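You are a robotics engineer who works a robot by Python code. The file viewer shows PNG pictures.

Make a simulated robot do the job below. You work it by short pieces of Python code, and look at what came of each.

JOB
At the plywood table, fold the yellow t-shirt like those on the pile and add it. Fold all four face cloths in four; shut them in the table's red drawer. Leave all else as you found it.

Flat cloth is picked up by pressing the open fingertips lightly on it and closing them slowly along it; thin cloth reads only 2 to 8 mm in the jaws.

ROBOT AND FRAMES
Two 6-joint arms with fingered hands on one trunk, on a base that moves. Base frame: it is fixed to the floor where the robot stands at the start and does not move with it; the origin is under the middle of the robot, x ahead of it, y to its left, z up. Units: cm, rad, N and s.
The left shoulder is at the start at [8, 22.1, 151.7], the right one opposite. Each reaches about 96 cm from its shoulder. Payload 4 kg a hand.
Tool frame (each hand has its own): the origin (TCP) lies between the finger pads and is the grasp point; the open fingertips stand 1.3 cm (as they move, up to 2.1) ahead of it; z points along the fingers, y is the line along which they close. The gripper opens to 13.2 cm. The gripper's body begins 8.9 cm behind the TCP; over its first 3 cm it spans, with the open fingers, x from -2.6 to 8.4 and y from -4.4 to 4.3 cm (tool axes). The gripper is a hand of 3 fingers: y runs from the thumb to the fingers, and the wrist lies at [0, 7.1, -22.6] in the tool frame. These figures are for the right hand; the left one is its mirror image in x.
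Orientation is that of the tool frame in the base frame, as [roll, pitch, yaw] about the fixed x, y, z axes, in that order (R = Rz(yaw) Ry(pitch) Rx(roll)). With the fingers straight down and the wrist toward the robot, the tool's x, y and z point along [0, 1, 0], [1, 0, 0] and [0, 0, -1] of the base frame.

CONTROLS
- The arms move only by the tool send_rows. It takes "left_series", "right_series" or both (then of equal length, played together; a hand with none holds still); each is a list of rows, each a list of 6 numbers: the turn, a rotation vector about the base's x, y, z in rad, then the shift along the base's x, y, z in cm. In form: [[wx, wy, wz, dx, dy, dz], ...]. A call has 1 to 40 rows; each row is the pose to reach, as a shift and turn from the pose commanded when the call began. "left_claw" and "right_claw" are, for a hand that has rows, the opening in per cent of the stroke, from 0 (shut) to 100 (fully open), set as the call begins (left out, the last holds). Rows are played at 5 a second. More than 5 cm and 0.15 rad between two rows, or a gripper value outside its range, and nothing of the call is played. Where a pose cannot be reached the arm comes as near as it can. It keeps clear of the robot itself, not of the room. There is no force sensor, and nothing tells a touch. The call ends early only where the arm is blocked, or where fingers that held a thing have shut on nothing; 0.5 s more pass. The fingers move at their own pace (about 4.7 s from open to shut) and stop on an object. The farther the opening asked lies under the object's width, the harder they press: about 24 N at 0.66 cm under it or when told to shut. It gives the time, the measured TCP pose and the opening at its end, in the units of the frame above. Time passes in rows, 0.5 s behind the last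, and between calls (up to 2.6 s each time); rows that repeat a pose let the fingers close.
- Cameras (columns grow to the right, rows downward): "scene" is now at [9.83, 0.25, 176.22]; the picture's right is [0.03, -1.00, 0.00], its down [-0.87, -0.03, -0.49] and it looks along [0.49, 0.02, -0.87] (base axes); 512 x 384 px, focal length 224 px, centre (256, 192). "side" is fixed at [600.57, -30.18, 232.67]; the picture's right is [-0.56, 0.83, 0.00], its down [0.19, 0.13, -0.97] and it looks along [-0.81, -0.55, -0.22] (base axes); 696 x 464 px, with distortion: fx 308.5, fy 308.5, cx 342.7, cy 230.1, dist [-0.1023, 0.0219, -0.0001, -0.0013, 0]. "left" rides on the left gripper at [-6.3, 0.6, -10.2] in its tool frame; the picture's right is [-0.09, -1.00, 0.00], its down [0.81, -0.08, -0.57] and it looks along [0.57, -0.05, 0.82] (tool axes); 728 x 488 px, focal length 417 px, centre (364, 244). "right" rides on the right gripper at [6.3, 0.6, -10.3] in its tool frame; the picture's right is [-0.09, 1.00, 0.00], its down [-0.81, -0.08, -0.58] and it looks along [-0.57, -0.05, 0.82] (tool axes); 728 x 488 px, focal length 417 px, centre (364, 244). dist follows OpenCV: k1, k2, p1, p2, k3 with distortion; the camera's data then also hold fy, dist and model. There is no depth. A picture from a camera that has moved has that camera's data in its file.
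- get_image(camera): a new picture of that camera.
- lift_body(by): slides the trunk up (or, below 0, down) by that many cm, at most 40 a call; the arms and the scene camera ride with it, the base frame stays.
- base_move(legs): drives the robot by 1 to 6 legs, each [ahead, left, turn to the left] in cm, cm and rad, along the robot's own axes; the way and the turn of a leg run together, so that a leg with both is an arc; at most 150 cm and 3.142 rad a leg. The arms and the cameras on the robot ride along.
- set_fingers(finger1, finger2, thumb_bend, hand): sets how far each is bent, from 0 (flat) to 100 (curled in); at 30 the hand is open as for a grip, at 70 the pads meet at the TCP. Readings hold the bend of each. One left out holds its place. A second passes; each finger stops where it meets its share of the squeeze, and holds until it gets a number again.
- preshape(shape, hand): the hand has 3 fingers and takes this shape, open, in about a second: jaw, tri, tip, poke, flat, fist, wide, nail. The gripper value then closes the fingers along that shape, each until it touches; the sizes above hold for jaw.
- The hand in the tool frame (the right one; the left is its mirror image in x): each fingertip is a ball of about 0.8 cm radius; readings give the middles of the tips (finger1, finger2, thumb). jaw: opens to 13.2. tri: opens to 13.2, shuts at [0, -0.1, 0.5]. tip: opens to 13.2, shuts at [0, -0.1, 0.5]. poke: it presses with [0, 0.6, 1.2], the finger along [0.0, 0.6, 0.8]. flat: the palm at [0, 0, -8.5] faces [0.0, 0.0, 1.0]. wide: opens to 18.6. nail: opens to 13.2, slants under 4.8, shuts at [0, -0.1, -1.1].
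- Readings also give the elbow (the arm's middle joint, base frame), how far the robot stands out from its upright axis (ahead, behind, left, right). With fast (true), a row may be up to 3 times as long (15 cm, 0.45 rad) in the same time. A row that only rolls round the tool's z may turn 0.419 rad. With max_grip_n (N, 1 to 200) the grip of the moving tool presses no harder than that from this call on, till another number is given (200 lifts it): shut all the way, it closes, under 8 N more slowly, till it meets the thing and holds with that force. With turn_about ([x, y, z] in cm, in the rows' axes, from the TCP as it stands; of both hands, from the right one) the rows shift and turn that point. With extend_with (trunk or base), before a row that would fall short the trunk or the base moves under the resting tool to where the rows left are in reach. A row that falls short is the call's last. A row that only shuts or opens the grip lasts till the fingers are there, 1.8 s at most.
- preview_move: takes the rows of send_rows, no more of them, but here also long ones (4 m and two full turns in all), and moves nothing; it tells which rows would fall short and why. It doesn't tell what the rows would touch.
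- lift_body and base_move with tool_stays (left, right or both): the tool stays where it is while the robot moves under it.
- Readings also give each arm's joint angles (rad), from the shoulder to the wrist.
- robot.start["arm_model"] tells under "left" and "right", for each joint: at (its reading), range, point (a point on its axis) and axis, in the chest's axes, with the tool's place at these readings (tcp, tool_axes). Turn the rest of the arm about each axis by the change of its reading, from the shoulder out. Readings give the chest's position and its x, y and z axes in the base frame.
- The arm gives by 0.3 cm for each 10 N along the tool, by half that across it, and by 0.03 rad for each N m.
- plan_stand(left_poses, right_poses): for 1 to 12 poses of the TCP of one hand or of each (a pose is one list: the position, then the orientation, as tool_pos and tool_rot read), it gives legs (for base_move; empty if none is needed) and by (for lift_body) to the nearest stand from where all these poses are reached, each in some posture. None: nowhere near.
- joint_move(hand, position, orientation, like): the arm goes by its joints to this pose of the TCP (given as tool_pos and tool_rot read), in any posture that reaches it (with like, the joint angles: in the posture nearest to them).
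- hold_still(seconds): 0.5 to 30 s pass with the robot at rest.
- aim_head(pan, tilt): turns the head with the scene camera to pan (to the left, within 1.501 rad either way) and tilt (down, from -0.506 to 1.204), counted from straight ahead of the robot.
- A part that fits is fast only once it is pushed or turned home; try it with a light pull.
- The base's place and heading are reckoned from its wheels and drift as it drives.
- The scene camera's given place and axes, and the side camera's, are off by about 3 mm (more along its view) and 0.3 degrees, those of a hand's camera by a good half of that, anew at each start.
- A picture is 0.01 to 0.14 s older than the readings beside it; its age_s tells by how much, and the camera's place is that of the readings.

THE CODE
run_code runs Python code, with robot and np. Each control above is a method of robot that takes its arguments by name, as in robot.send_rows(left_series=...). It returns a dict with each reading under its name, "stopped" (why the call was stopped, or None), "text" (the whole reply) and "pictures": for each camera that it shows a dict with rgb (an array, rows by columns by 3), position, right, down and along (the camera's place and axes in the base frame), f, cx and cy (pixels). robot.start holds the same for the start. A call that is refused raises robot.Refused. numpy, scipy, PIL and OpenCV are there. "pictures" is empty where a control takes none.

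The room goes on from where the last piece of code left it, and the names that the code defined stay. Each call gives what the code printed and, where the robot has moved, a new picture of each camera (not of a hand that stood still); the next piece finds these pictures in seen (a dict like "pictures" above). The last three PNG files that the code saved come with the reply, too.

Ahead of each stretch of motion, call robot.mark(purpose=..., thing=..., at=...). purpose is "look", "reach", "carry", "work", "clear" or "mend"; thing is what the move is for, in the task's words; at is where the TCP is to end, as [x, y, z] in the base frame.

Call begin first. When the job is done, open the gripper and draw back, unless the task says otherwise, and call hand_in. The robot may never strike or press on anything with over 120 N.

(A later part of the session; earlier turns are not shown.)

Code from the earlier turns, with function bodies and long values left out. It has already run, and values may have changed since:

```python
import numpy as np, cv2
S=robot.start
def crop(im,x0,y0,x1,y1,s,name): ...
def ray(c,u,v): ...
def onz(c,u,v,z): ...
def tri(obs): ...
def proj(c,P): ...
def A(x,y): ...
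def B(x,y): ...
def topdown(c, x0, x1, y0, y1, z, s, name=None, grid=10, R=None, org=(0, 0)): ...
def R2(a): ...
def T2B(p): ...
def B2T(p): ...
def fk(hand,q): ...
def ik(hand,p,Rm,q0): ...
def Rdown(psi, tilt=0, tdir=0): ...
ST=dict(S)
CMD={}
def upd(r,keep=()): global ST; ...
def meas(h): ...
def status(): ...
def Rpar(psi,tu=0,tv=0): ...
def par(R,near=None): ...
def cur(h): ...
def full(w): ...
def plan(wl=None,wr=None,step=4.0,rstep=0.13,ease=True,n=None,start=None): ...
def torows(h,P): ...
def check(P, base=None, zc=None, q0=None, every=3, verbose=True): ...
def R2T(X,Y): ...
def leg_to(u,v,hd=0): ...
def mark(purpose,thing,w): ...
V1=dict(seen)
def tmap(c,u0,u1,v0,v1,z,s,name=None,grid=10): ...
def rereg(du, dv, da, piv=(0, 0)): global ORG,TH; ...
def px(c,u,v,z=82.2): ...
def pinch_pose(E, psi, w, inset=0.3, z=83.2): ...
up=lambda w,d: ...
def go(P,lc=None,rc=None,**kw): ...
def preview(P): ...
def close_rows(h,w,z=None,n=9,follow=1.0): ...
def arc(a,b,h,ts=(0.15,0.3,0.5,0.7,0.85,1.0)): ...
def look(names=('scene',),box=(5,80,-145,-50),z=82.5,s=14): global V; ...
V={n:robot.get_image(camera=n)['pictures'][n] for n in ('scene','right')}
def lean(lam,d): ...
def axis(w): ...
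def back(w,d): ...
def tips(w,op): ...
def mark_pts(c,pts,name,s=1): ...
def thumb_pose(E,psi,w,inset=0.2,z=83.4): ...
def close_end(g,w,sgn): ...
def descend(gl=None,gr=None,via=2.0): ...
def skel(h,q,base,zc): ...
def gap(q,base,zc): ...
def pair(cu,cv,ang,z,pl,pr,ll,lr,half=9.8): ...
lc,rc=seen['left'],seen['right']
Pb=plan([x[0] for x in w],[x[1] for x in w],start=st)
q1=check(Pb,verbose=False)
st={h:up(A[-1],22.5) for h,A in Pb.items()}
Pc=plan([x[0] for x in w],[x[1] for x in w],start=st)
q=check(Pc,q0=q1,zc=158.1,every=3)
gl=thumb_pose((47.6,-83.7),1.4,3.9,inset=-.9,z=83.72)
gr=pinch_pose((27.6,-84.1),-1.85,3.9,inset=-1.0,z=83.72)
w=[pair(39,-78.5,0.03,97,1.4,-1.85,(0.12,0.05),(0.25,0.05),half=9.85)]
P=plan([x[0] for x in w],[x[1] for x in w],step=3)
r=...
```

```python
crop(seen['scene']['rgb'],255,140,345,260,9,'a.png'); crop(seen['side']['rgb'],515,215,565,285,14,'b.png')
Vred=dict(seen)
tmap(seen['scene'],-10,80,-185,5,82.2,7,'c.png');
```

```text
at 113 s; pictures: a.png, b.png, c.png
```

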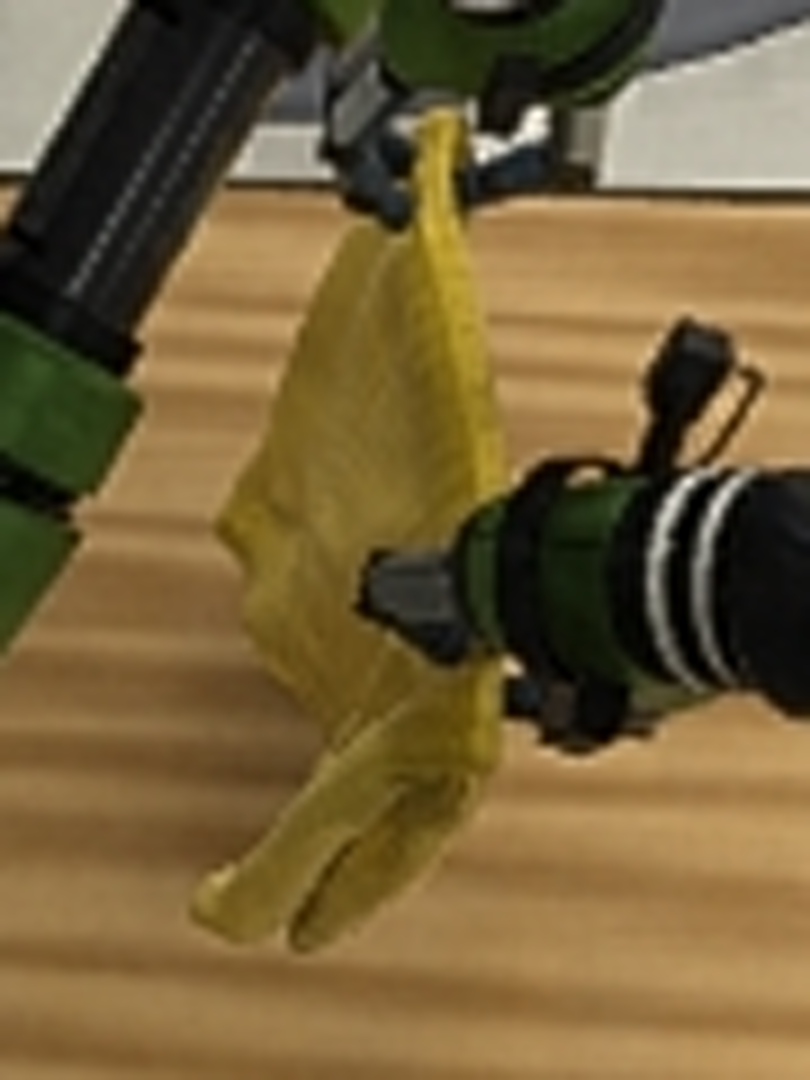

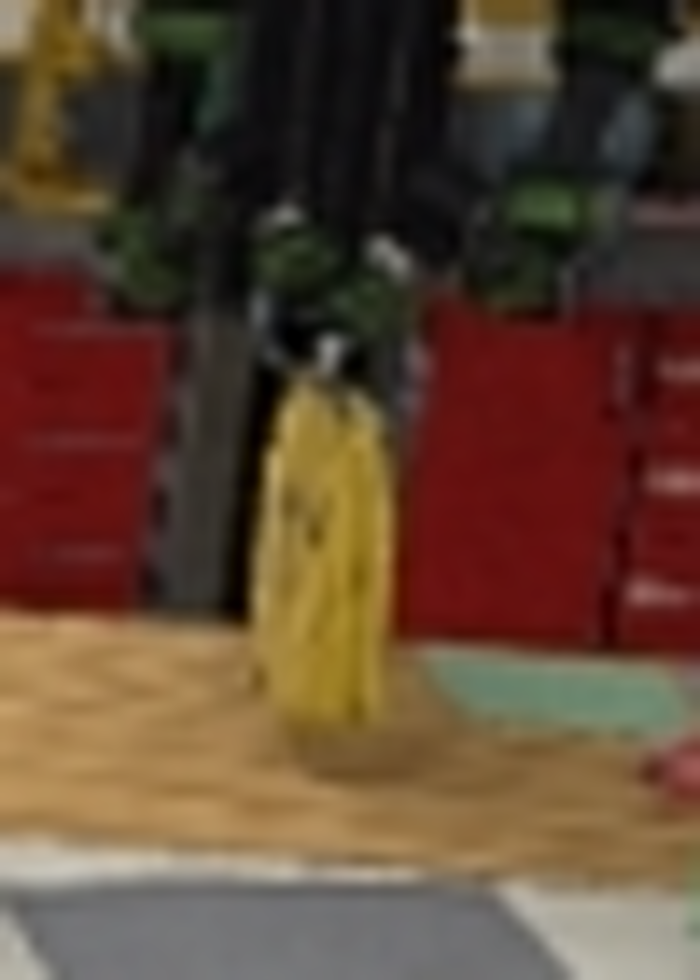

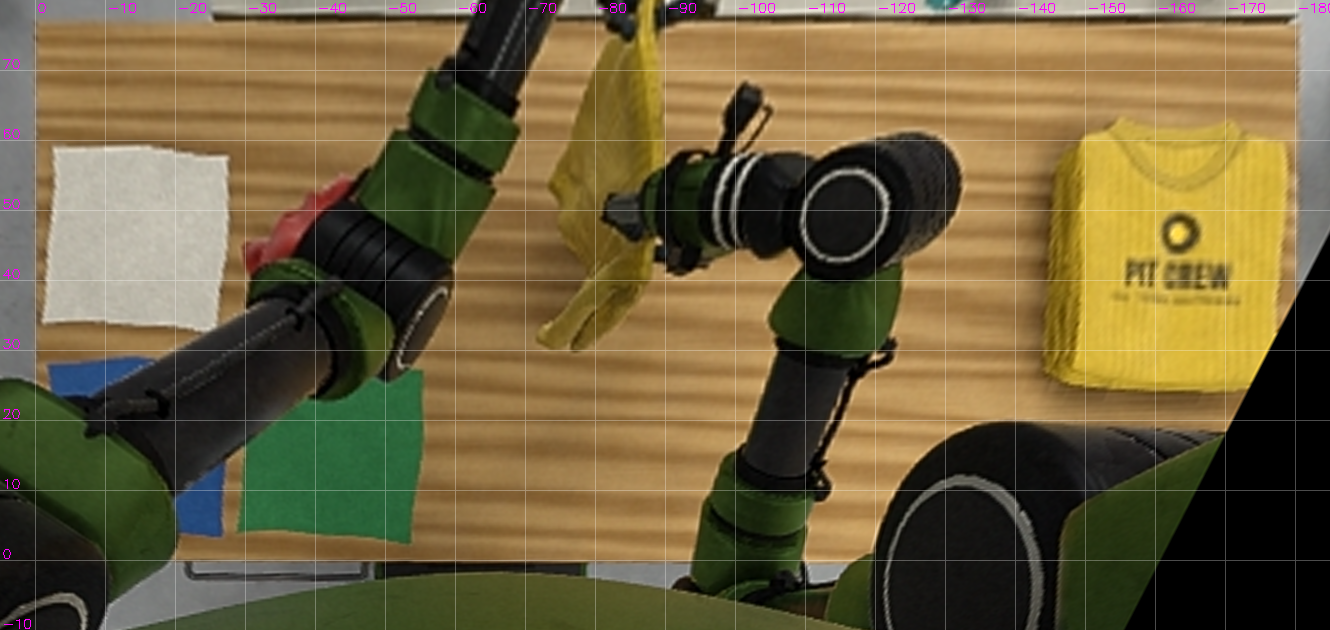

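```python
rc0=S['pictures']['right']
for z in (5,10,15): print(z,onz(rc0,276,30,z),onz(rc0,262,75,z))
s0=S['pictures']['scene']; crop(s0['rgb'],390,140,490,210,12,'a.png')
for c,nm in ((V1['scene'],'b.png'),): crop(c['rgb'],330,240,450,310,10,nm)
for bu,bv in ((-28,-161),):
    w=[pair(61,-158,1.57,117,2.6,-.62,(.8,0),(1.0,0.05)),pair(50,-158,1.57,113,2.6,-.6,(.8,0),(.95,0.05)),pair(40,-158,1.57,105,2.6,-.55,(.8,0),(.9,0)),pair(32,-158,1.57,96,2.55,-.55,(.8,0),(.9,0)),pair(27,-158,1.57,90,2.55,-.5,(.8,0),(.9,0))]
    Pd=plan([x[0] for x in w[1:]],[x[1] for x in w[1:]],start={'left':full(w[0][0]),'right':full(w[0][1])}); q2=check(Pd,q0=q,base=(bu,bv,0),zc=150,every=2)
```

```text
5 [ 23.79 -14.23   5.  ] [ 19.43 -21.69   5.  ]
10 [ 24.79 -13.62  10.  ] [ 20.69 -20.64  10.  ]
15 [ 25.8  -13.01  15.  ] [ 21.95 -19.59  15.  ]
l 0 [  59.8  -148.2   116.73    2.6     0.8     0.  ] [-0.09  0.65  1.2   0.55 -0.48  2.23] e 0.00 m 0.78
l 2 [  53.94 -148.2   114.82    2.6     0.8     0.  ] [-0.1   0.47  1.44  0.47 -0.53  2.31] e 0.00 m 0.69
l 4 [  47.38 -148.2   111.4     2.6     0.8     0.  ] [-0.12  0.27  1.64  0.45 -0.53  2.33] e 0.00 m 0.67
l 6 [  41.73 -148.2   106.63    2.6     0.8     0.  ] [-0.14  0.1   1.72  0.49 -0.44  2.28] e 0.00 m 0.72
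l 8 [  36.54 -148.2   101.34    2.58    0.8     0.  ] [-0.15 -0.05  1.74  0.65 -0.33  2.09] e 0.00 m 0.83
l 10 [  31.75 -148.2    95.69    2.55    0.8     0.  ] [-0.17 -0.16  1.69  1.06 -0.23  1.64] e 0.00 m 0.88
l 12 [  27.79 -148.2    90.96    2.55    0.8     0.  ] [-0.19 -0.23  1.61  1.77 -0.18  0.92] e 0.00 m 0.92
l 13 [  27.01 -148.2    90.      2.55    0.8     0.  ] [-0.2  -0.24  1.59  1.94 -0.18  0.75] e 0.00 m 0.91
left n 14 worst 0.00 margin 0.67 maxdq 0.38 elbow z 112
r 0 [  59.79 -167.8   116.73   -0.62    0.99    0.05] [-0.16  0.86  0.98  0.37 -1.39  0.58] e 0.00 m 0.61
r 2 [  53.92 -167.8   114.82   -0.61    0.97    0.05] [-0.17  0.67  1.27  0.36 -1.52  0.64] e 0.00 m 0.48
r 4 [  47.37 -167.8   111.4    -0.59    0.94    0.04] [-0.2   0.49  1.5   0.34 -1.6   0.67] e 0.00 m 0.41
r 6 [  41.71 -167.8   106.63   -0.55    0.9     0.  ] [-0.24  0.34  1.62  0.27 -1.6   0.69] e 0.00 m 0.41
r 8 [  36.52 -167.8   101.34   -0.55    0.9     0.  ] [-0.27  0.17  1.69  0.26 -1.51  0.69] e 0.00 m 0.50
r 10 [  31.73 -167.8    95.69   -0.55    0.9     0.  ] [-0.3   0.04  1.7   0.25 -1.37  0.68] e 0.00 m 0.63
r 12 [  27.77 -167.8    90.96   -0.51    0.9     0.  ] [-0.34 -0.06  1.67  0.23 -1.26  0.67] e 0.00 m 0.75
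r 13 [  26.99 -167.8    90.     -0.5     0.9     0.  ] [-0.35 -0.08  1.65  0.22 -1.23  0.66] e 0.00 m 0.77
right n 14 worst 0.00 margin 0.40 maxdq 0.16 elbow z 112
at 113 s; pictures: a.png, b.png
```

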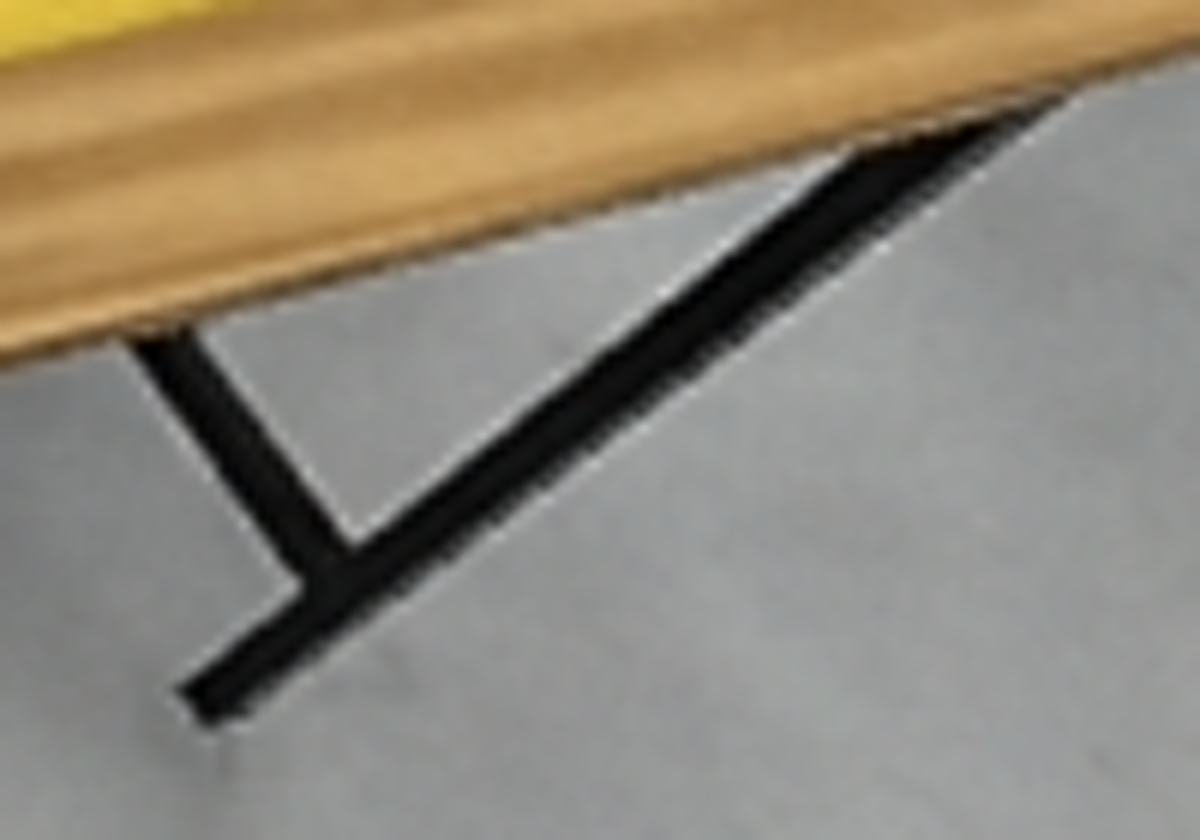

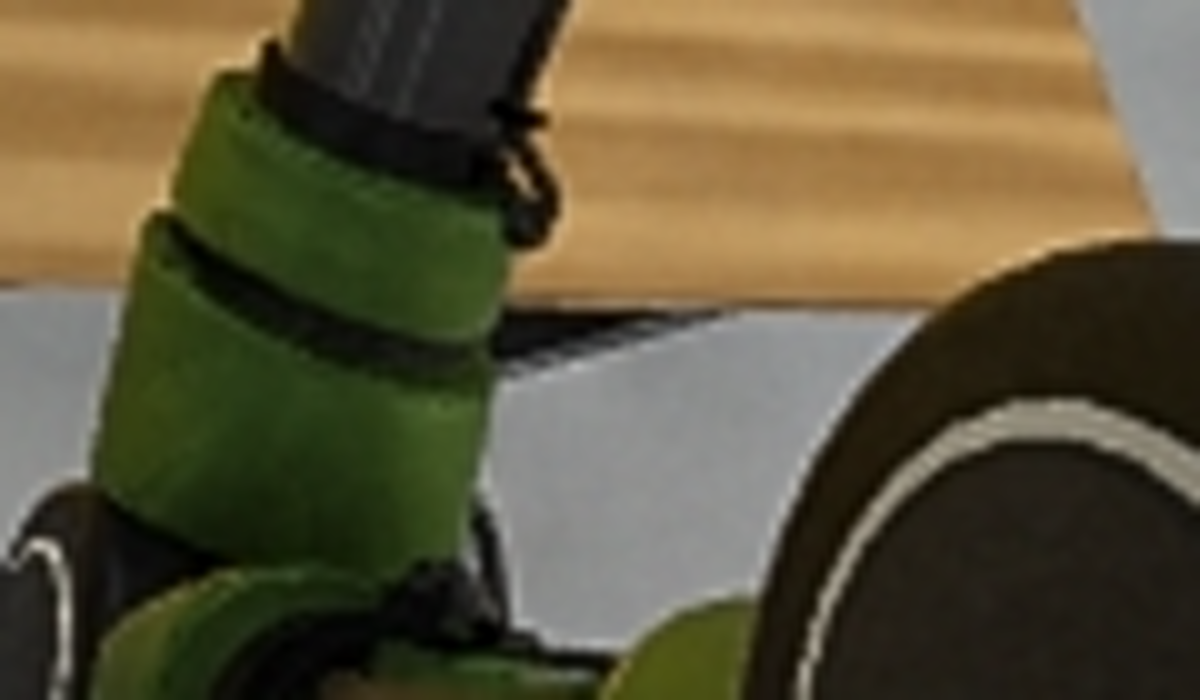

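```python
w=[pair(50,-74,.72,122.5,1.95,-1.38,(.48,0),(.68,0.02),half=9.8),pair(63,-60,1.57,124.5,2.58,-.62,(.75,0),(.92,0.05),half=9.8)]
P=plan([x[0] for x in w],[x[1] for x in w],step=3,rstep=.1); check(P,verbose=False)
if preview(P):
    r=go(P); status()
    if not r['bad']: r=upd(robot.base_move(legs=[leg_to(-28.5,-161.5)]))
status(); look(box=(10,80,-190,-125),z=87.5)
```

```text
left n 17 worst 0.00 margin 0.36 maxdq 0.07 elbow z 122
right n 17 worst 0.00 margin 0.03 maxdq 0.10 elbow z 120
every row is in reach
t 118.3 base(T) [ -8.72 -63.2 ] -0.004 chest z 157.64
left T [ 62.97 -50.14 124.58] psi 2.58 tilt [ 0.75 -0.  ] w 0.81 dz cmd 0.08 q [-0.11  0.24  1.89  0.34 -0.78  2.47]
right T [ 62.91 -69.63 124.53] psi -0.62 tilt [0.92 0.06] w 0.62 dz cmd 0.03 q [-0.21  0.46  1.74  0.37 -1.78  0.79]
t 124.3 base(T) [ -27.91 -161.48] 0.013 chest z 157.64
left T [  43.42 -147.41  124.62] psi 2.59 tilt [0.75 0.01] w 0.81 dz cmd 0.00 q [-0.11  0.24  1.89  0.34 -0.78  2.47]
right T [  43.63 -166.88  124.55] psi -0.60 tilt [0.92 0.07] w 0.62 dz cmd 0.00 q [-0.21  0.46  1.74  0.37 -1.78  0.79]
at 124 s; pictures: scene, right, left, side, a.png
```

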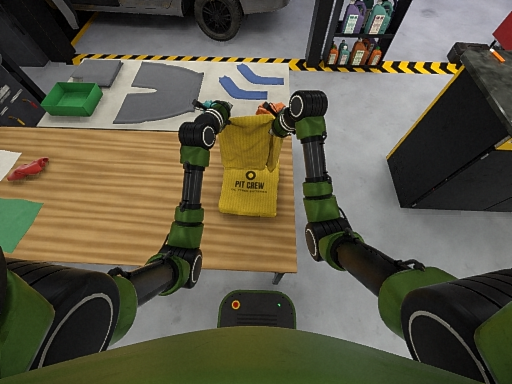

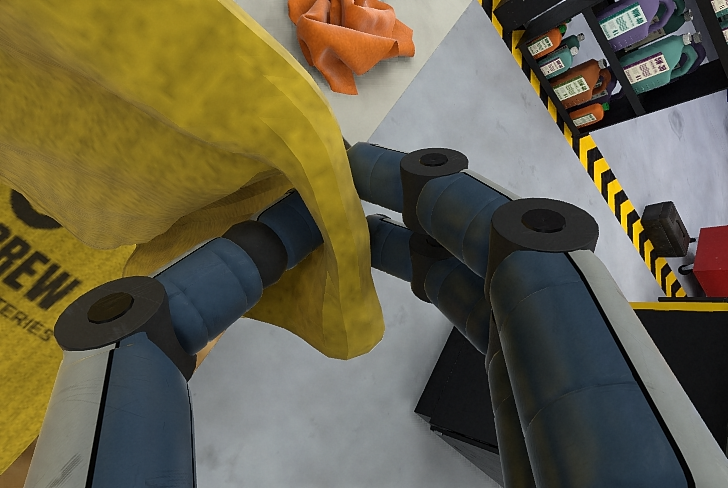

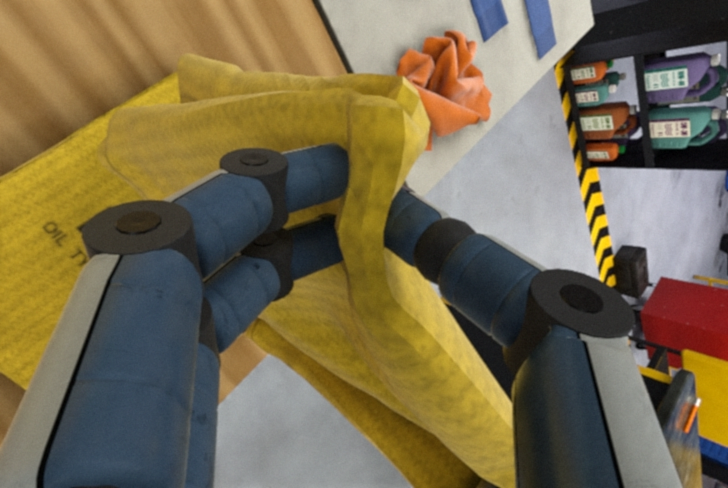

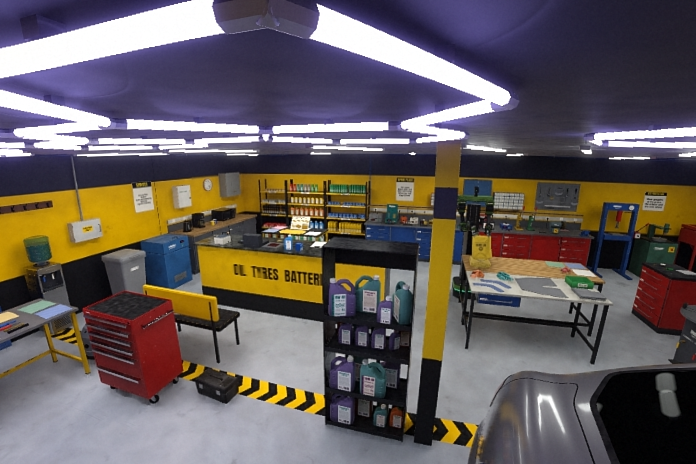

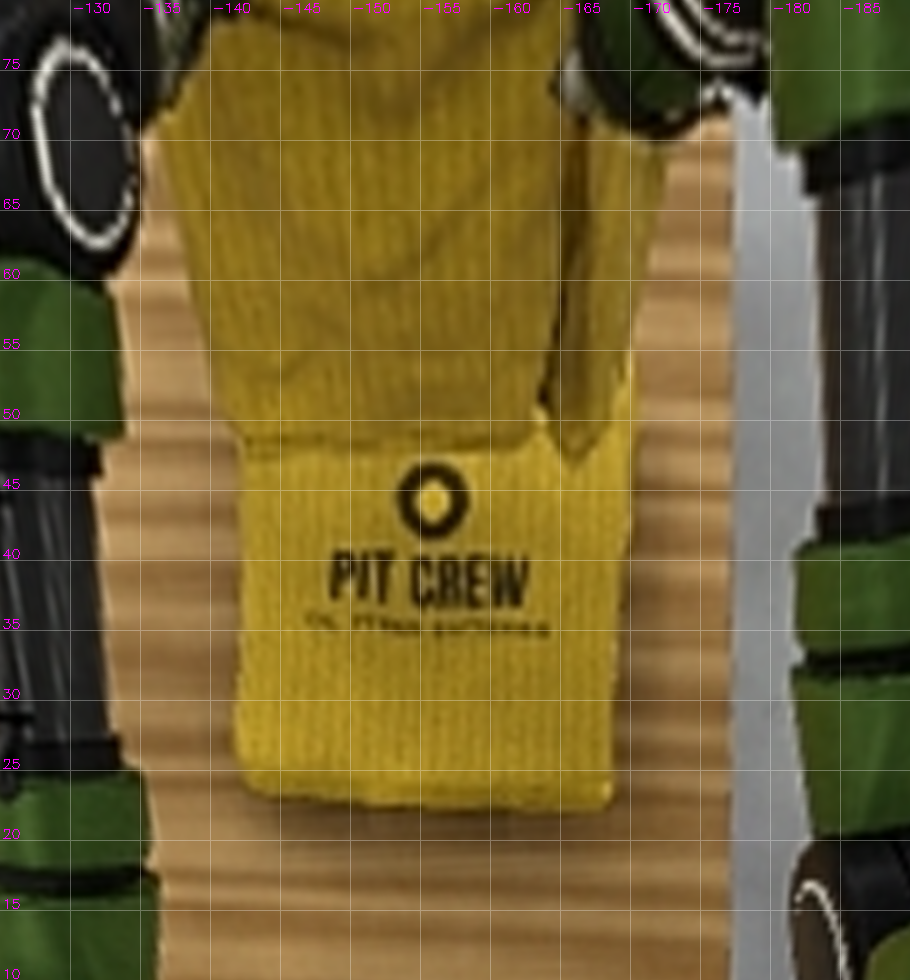

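```python
w=[pair(60.5,-156.3,1.55,123,2.72,-.05,(.75,0),(1.0,0.0),half=9.9)]
P=plan([x[0] for x in w],[x[1] for x in w],step=2.5,rstep=.1); check(P,every=3)
if preview(P): r=go(P)
status(); look(box=(10,85,-190,-125),z=87.5)
crop(robot.get_image(camera='side')['pictures']['side']['rgb'],460,215,510,285,14,'b.png')
```

```text
l 0 [  44.25 -147.36  124.54    2.6     0.75    0.01] [-0.11  0.26  1.85  0.34 -0.76  2.47] e 0.00 m 0.53
l 3 [  50.83 -146.98  123.93    2.65    0.75    0.01] [-0.1   0.42  1.6   0.37 -0.66  2.46] e 0.00 m 0.54
l 6 [  58.24 -146.55  123.23    2.7     0.75    0.  ] [-0.09  0.61  1.25  0.44 -0.5   2.42] e 0.00 m 0.58
l 8 [  60.71 -146.4   123.      2.72    0.75    0.  ] [-0.08  0.69  1.11  0.48 -0.44  2.38] e 0.00 m 0.62
left n 9 worst 0.00 margin 0.53 maxdq 0.13 elbow z 122
r 0 [  44.42 -166.85  124.48   -0.58    0.92    0.06] [-0.21  0.48  1.69  0.35 -1.78  0.75] e 0.00 m 0.23
r 3 [  50.77 -166.59  123.89   -0.37    0.95    0.04] [-0.22  0.64  1.41  0.2  -1.71  0.54] e 0.00 m 0.30
r 6 [  57.91 -166.3   123.22   -0.13    0.99    0.01] [-0.24  0.85  1.    0.02 -1.54  0.34] e 0.00 m 0.47
r 8 [  60.29 -166.2   123.     -0.05    1.      0.  ] [-0.24  0.94  0.81 -0.04 -1.45  0.29] e 0.00 m 0.56
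right n 9 worst 0.00 margin 0.23 maxdq 0.16 elbow z 126
every row is in reach
t 128.2 base(T) [ -27.92 -161.48] 0.013 chest z 157.64
left T [  60.76 -146.28  122.97] psi 2.72 tilt [0.75 0.  ] w 0.81 dz cmd -0.03 q [-0.08  0.67  1.15  0.47 -0.45  2.38]
right T [  60.33 -166.11  122.93] psi -0.06 tilt [ 1. -0.] w 0.65 dz cmd -0.07 q [-0.25  0.92  0.86 -0.04 -1.47  0.29]
at 129 s; pictures: scene, right, left, side, a.png, b.png
```

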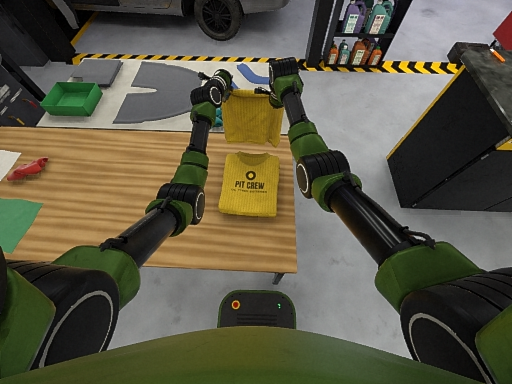

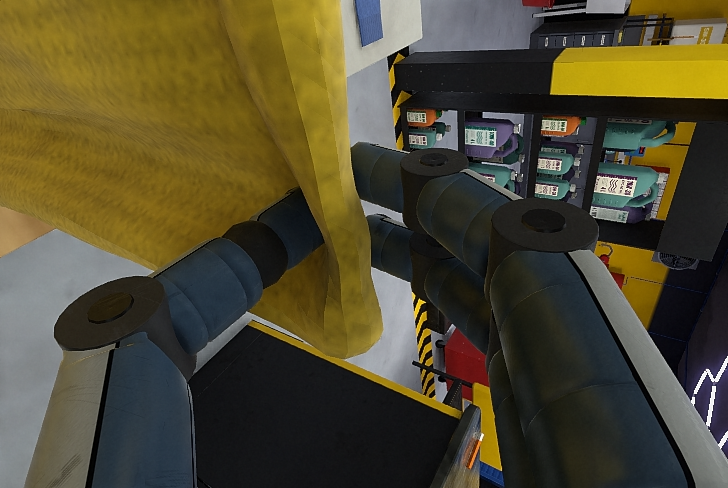

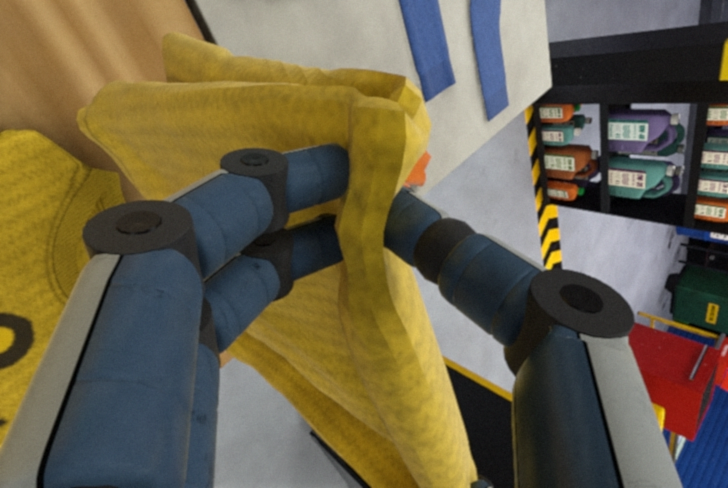

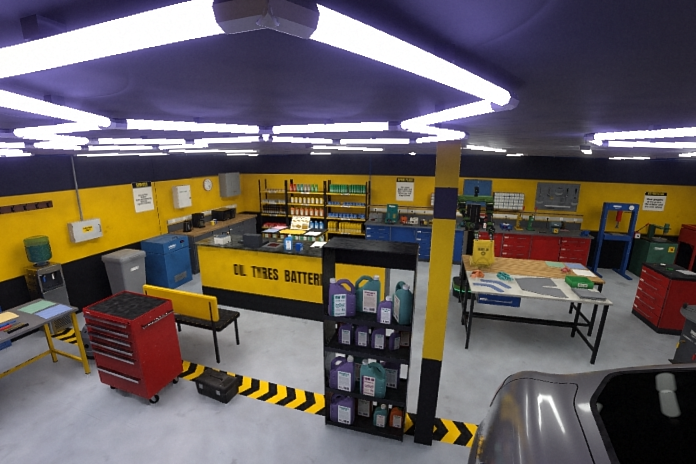

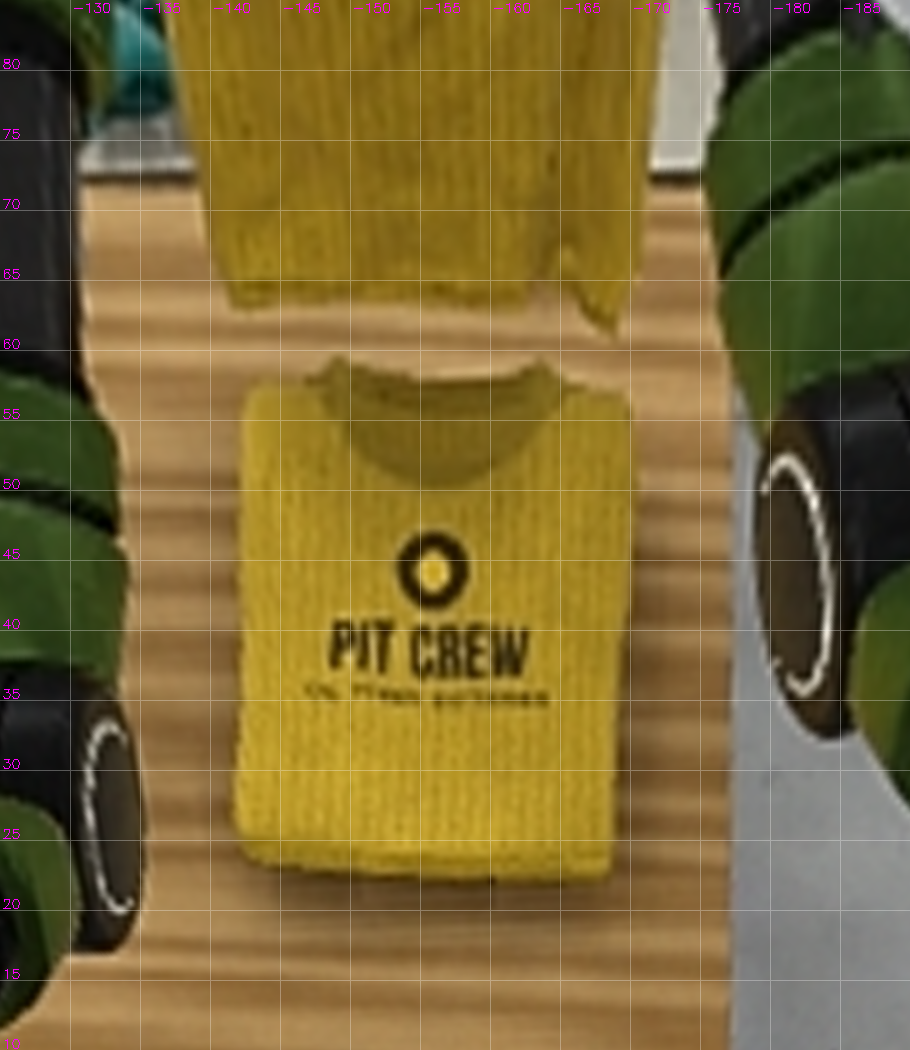

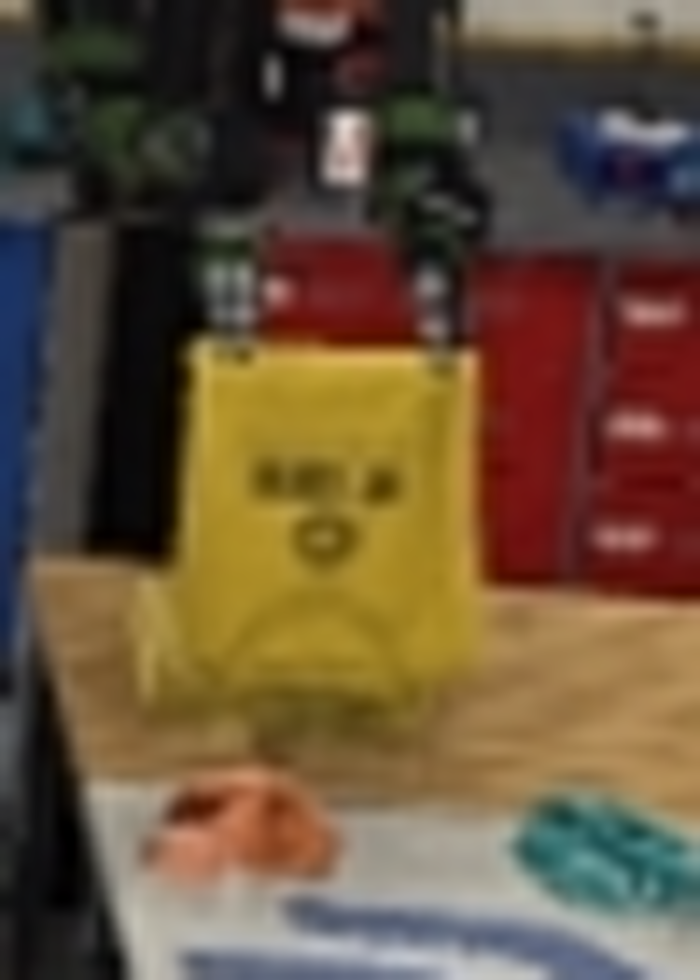

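```python
lc=seen['left']; s_=V['scene']
def sp(u,v,z=87.5): return (s_,*proj(s_,T2B([u,v,z]))[0])
for n,o in dict(hem=[(lc,80,120),sp(63,-141.4)],pilecorner=[(lc,8,129),sp(57.5,-142.8)],collar=[(lc,88,168),sp(59.4,-149.2)],ring=[(lc,3,330),sp(44.3,-155.9)]).items():
    p,e=tri(o); print(n,B2T(p),e)
for z in (88,90,92,94,96): print(z,px(lc,80,120,z),px(lc,166,37,z))
crop(lc['rgb'],0,0,364,400,3,'a.png')
```

```text
hem [  59.32 -142.78   92.08] [0.48, 0.48]
pilecorner [  55.45 -142.58   89.81] [0.69, 0.69]
collar [  58.49 -148.22   87.95] [1.13, 1.13]
ring [  44.68 -155.75   86.83] [0.11, 0.11]
88 [  59.92 -143.54   88.  ] [  70.16 -140.46   88.  ]
90 [  59.72 -143.39   90.  ] [  69.48 -140.45   90.  ]
92 [  59.51 -143.24   92.  ] [  68.8  -140.44   92.  ]
94 [  59.3  -143.09   94.  ] [  68.13 -140.43   94.  ]
96 [  59.09 -142.94   96.  ] [  67.45 -140.42   96.  ]
at 129 s; pictures: a.png
```

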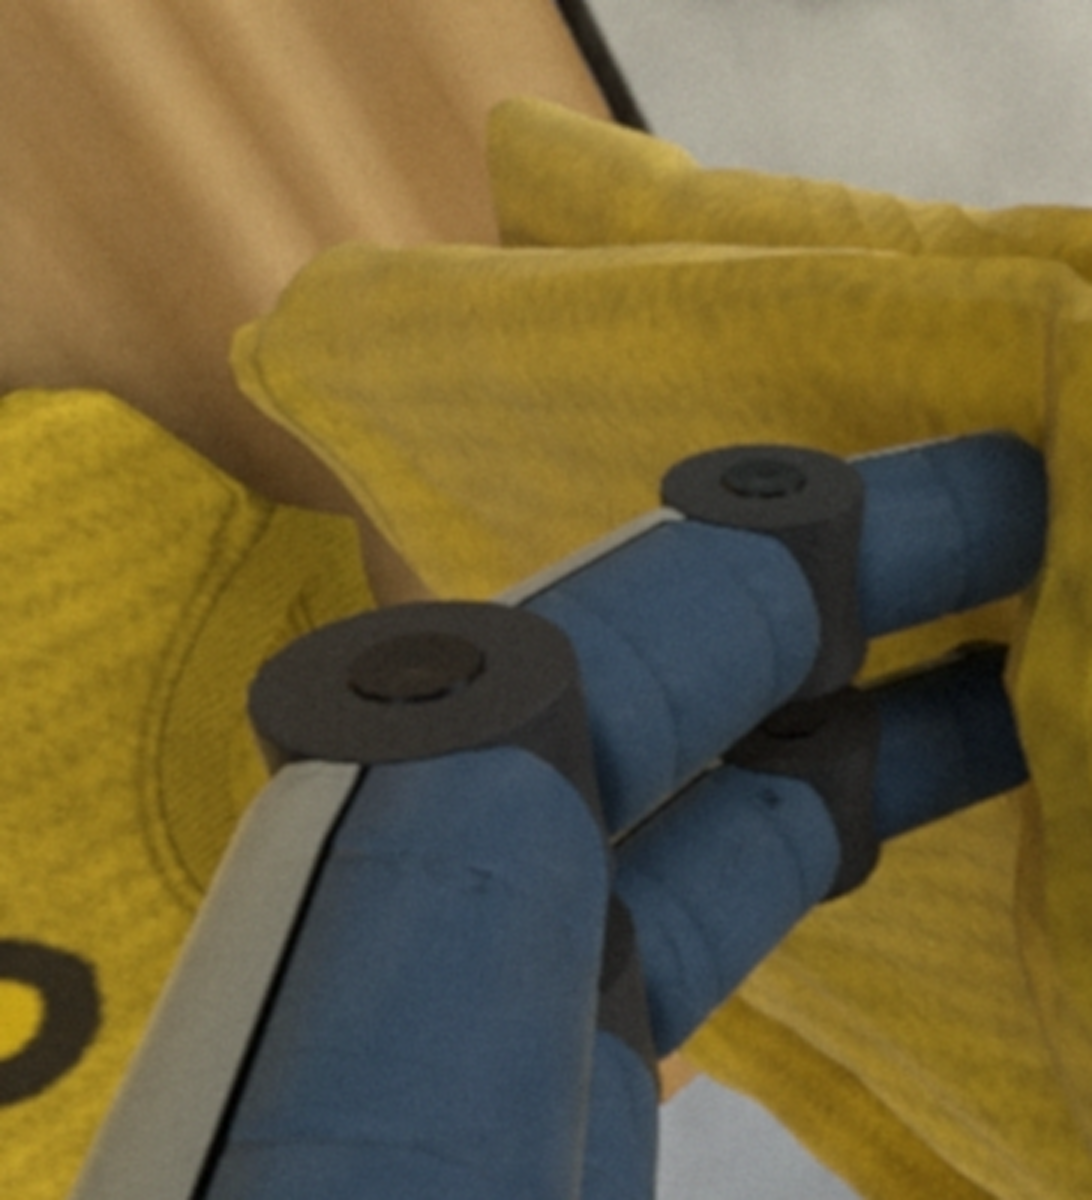

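```python
mark('carry','yellow t-shirt',[27,-155,89.5])
def prs(ws): return [x[0] for x in ws],[x[1] for x in ws]
ws=[pair(56,-156.3,1.55,117.6,2.7,-.05,(.72,0),(1.0,0),half=9.9),pair(44,-156,1.545,113,2.66,-.05,(.7,-.03),(.95,0),half=9.9),pair(36,-155.6,1.54,105.8,2.62,-.05,(.68,-.05),(.95,0),half=9.9),pair(30.5,-155.3,1.54,97.5,2.58,-.05,(.66,-.07),(.95,0),half=9.9),pair(28.3,-155.2,1.54,92.5,2.55,-.05,(.66,-.08),(.95,0),half=9.9)]
st={h:up(cur(h),-4.5) for h in CMD}
Pt=plan(*prs(ws),step=2.2,start=st); check(Pt,zc=153.1,every=3)
r=upd(robot.lift_body(by=-4.5))
P=plan(*prs(ws),step=2.2)
if preview(P): r=go(P)
status(); look(box=(10,75,-185,-125),z=88.5,s=16)
```

```text
l 0 [  59.98 -146.4   118.38    2.72    0.74   -0.  ] [-0.08  0.67  1.15  0.47 -0.46  2.4 ] e 0.00 m 0.60
l 3 [  54.3  -146.39  117.09    2.69    0.72   -0.  ] [-0.09  0.5   1.4   0.4  -0.58  2.47] e 0.00 m 0.53
l 6 [  48.15 -146.24  114.92    2.67    0.71   -0.02] [-0.08  0.33  1.61  0.41 -0.63  2.47] e 0.00 m 0.53
l 9 [  42.44 -146.03  111.8     2.65    0.7    -0.03] [-0.08  0.17  1.75  0.46 -0.63  2.42] e 0.00 m 0.59
l 12 [  37.67 -145.78  107.36    2.63    0.68   -0.05] [-0.07  0.03  1.8   0.57 -0.57  2.3 ] e 0.00 m 0.71
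l 15 [  33.61 -145.56  102.22    2.6     0.67   -0.06] [-0.06 -0.08  1.78  0.74 -0.5   2.1 ] e 0.00 m 0.79
l 18 [  30.32 -145.38   96.53    2.57    0.66   -0.07] [-0.04 -0.15  1.69  1.03 -0.43  1.77] e 0.00 m 0.88
l 21 [  28.6  -145.3    92.5     2.55    0.66   -0.08] [-0.03 -0.18  1.59  1.3  -0.41  1.46] e 0.00 m 0.98
left n 22 worst 0.00 margin 0.53 maxdq 0.15 elbow z 115
r 0 [  59.57 -166.2   118.38   -0.05    1.      0.  ] [-0.25  0.91  0.87 -0.05 -1.48  0.29] e 0.00 m 0.53
r 3 [  53.88 -166.19  117.09   -0.05    1.      0.  ] [-0.27  0.71  1.21 -0.05 -1.62  0.31] e 0.00 m 0.39
r 6 [  47.68 -166.03  114.92   -0.05    0.96    0.  ] [-0.3   0.55  1.45 -0.05 -1.73  0.33] e 0.00 m 0.28
r 9 [  41.91 -165.82  111.8    -0.05    0.95    0.  ] [-0.34  0.39  1.61 -0.06 -1.75  0.37] e 0.00 m 0.25
r 12 [  37.08 -165.57  107.36   -0.05    0.95    0.  ] [-0.38  0.24  1.69 -0.07 -1.69  0.41] e 0.00 m 0.32
r 15 [  32.99 -165.35  102.22   -0.05    0.95    0.  ] [-0.42  0.12  1.7  -0.08 -1.58  0.46] e 0.00 m 0.43
r 18 [  29.71 -165.17   96.53   -0.05    0.95    0.  ] [-0.46  0.03  1.64 -0.09 -1.43  0.51] e 0.00 m 0.58
r 21 [  28.   -165.1    92.5    -0.05    0.95    0.  ] [-0.48 -0.    1.56 -0.09 -1.32  0.54] e 0.00 m 0.69
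right n 22 worst 0.00 margin 0.25 maxdq 0.13 elbow z 116
every row is in reach
t 135.7 base(T) [ -27.91 -161.48] 0.013 chest z 153.2
left T [  28.53 -145.29   92.54] psi 2.55 tilt [ 0.66 -0.08] w 0.84 dz cmd 0.04 q [-0.03 -0.18  1.59  1.3  -0.41  1.47]
right T [  27.94 -165.14   92.55] psi -0.04 tilt [0.95 0.01] w 0.65 dz cmd 0.05 q [-0.48 -0.01  1.57 -0.09 -1.32  0.53]
at 136 s; pictures: scene, right, left, side, a.png
```

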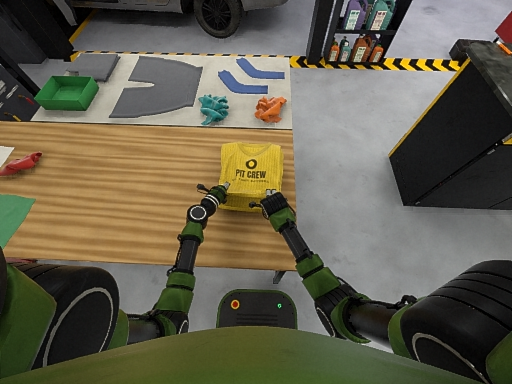

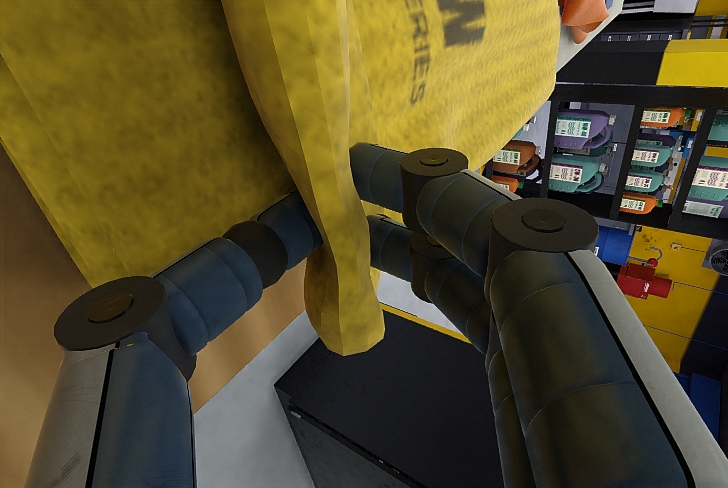

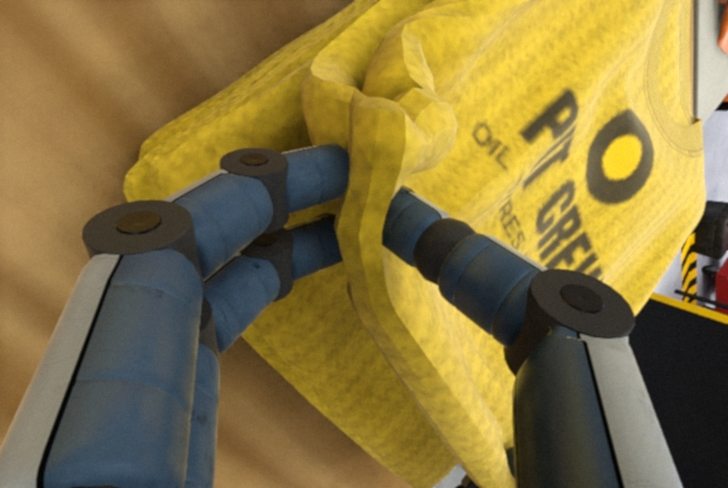

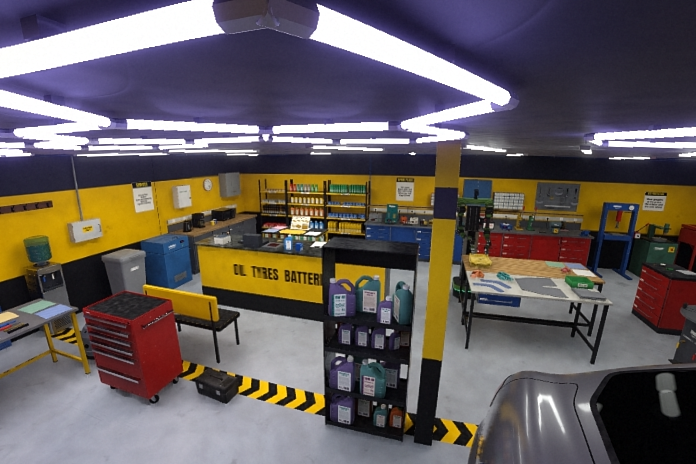

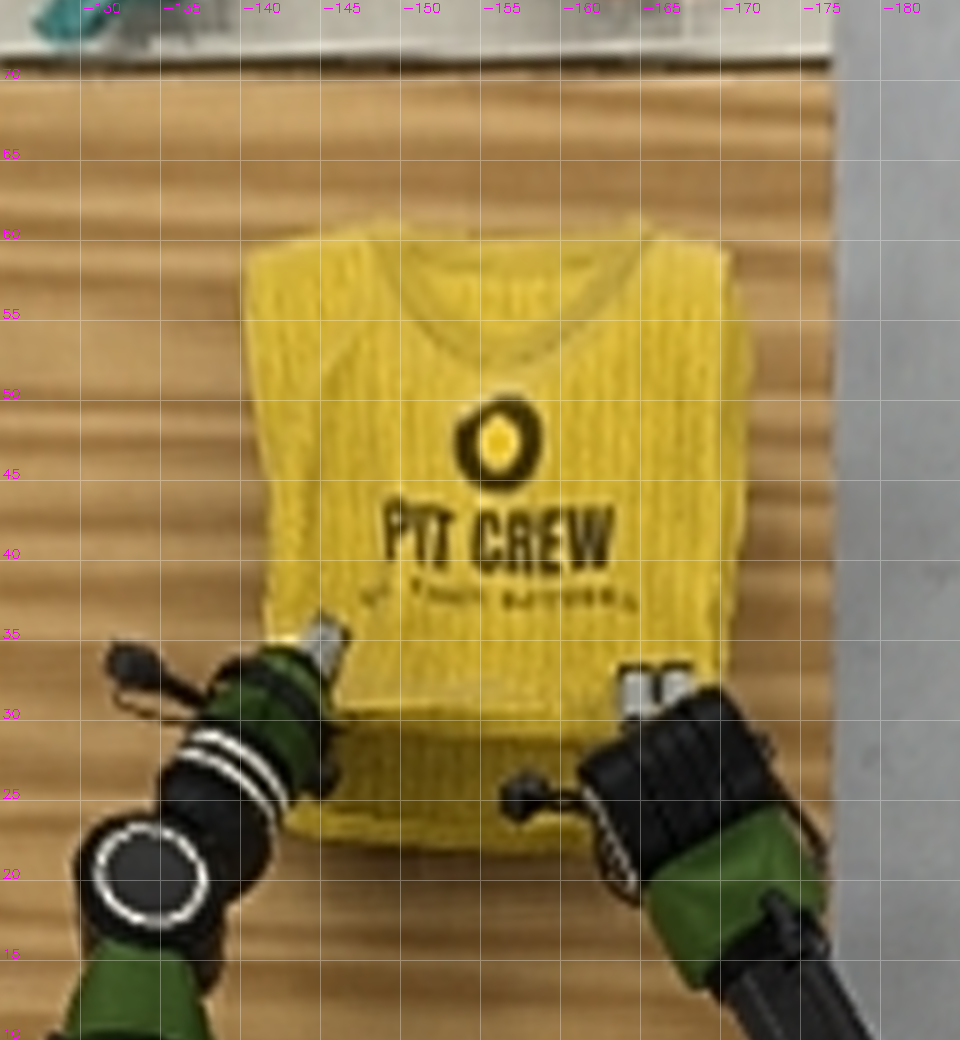

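```python
ws=[pair(26.2,-155.2,1.54,89.6,2.55,-.05,(.8,-.08),(1.05,0),half=9.9)]
P=plan(*prs(ws),step=1.5)
if preview(P): r=go(P)
status()
a=cur('left'); b=cur('right')
d=lambda w,du,dz: w+np.array([du,0,dz,0,0,0])
pre={'left':np.array([d(a,-.1,.1),d(a,-.25,.25),d(a,-.5,.4)]),'right':np.array([d(b,-.1,.1),d(b,-.25,.25),d(b,-.5,.4)])}
Q=plan([d(a,-3,.5),d(a,-6,1.0),d(a,-8,4)],[d(b,-3,.5),d(b,-6,1.0),d(b,-8,4)],step=1.6,start={h:A[-1] for h,A in pre.items()})
P={h:np.vstack([pre[h],Q[h]]) for h in Q}
mark('clear','yellow t-shirt',d(a,-8,4))
if not r['bad'] and preview(P): r=go(P,lc=19,rc=19)
status(); look(box=(10,75,-185,-125),z=88.5,s=16)
```

```text
every row is in reach
t 140.2 base(T) [ -27.91 -161.48] 0.013 chest z 153.21
left T [  26.43 -145.31   89.75] psi 2.56 tilt [ 0.8  -0.08] w 0.81 dz cmd 0.15 q [-0.04 -0.23  1.46  2.05 -0.43  0.65]
right T [  25.93 -165.05   90.01] psi -0.04 tilt [1.05 0.01] w 0.59 dz cmd 0.41 q [-0.54 -0.07  1.51 -0.17 -1.13  0.62]
every row is in reach
t 143.7 base(T) [ -27.91 -161.48] 0.013 chest z 153.2
left T [  18.48 -145.35   93.59] psi 2.56 tilt [ 0.8  -0.08] w 2.62 dz cmd -0.01 q [-0.05 -0.46  1.75  1.95 -0.39  0.77]
right T [  17.91 -165.17   93.63] psi -0.04 tilt [1.05 0.01] w 2.48 dz cmd 0.03 q [-0.68 -0.26  1.8  -0.21 -1.25  0.76]
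at 144 s; pictures: scene, right, left, side, a.png
```

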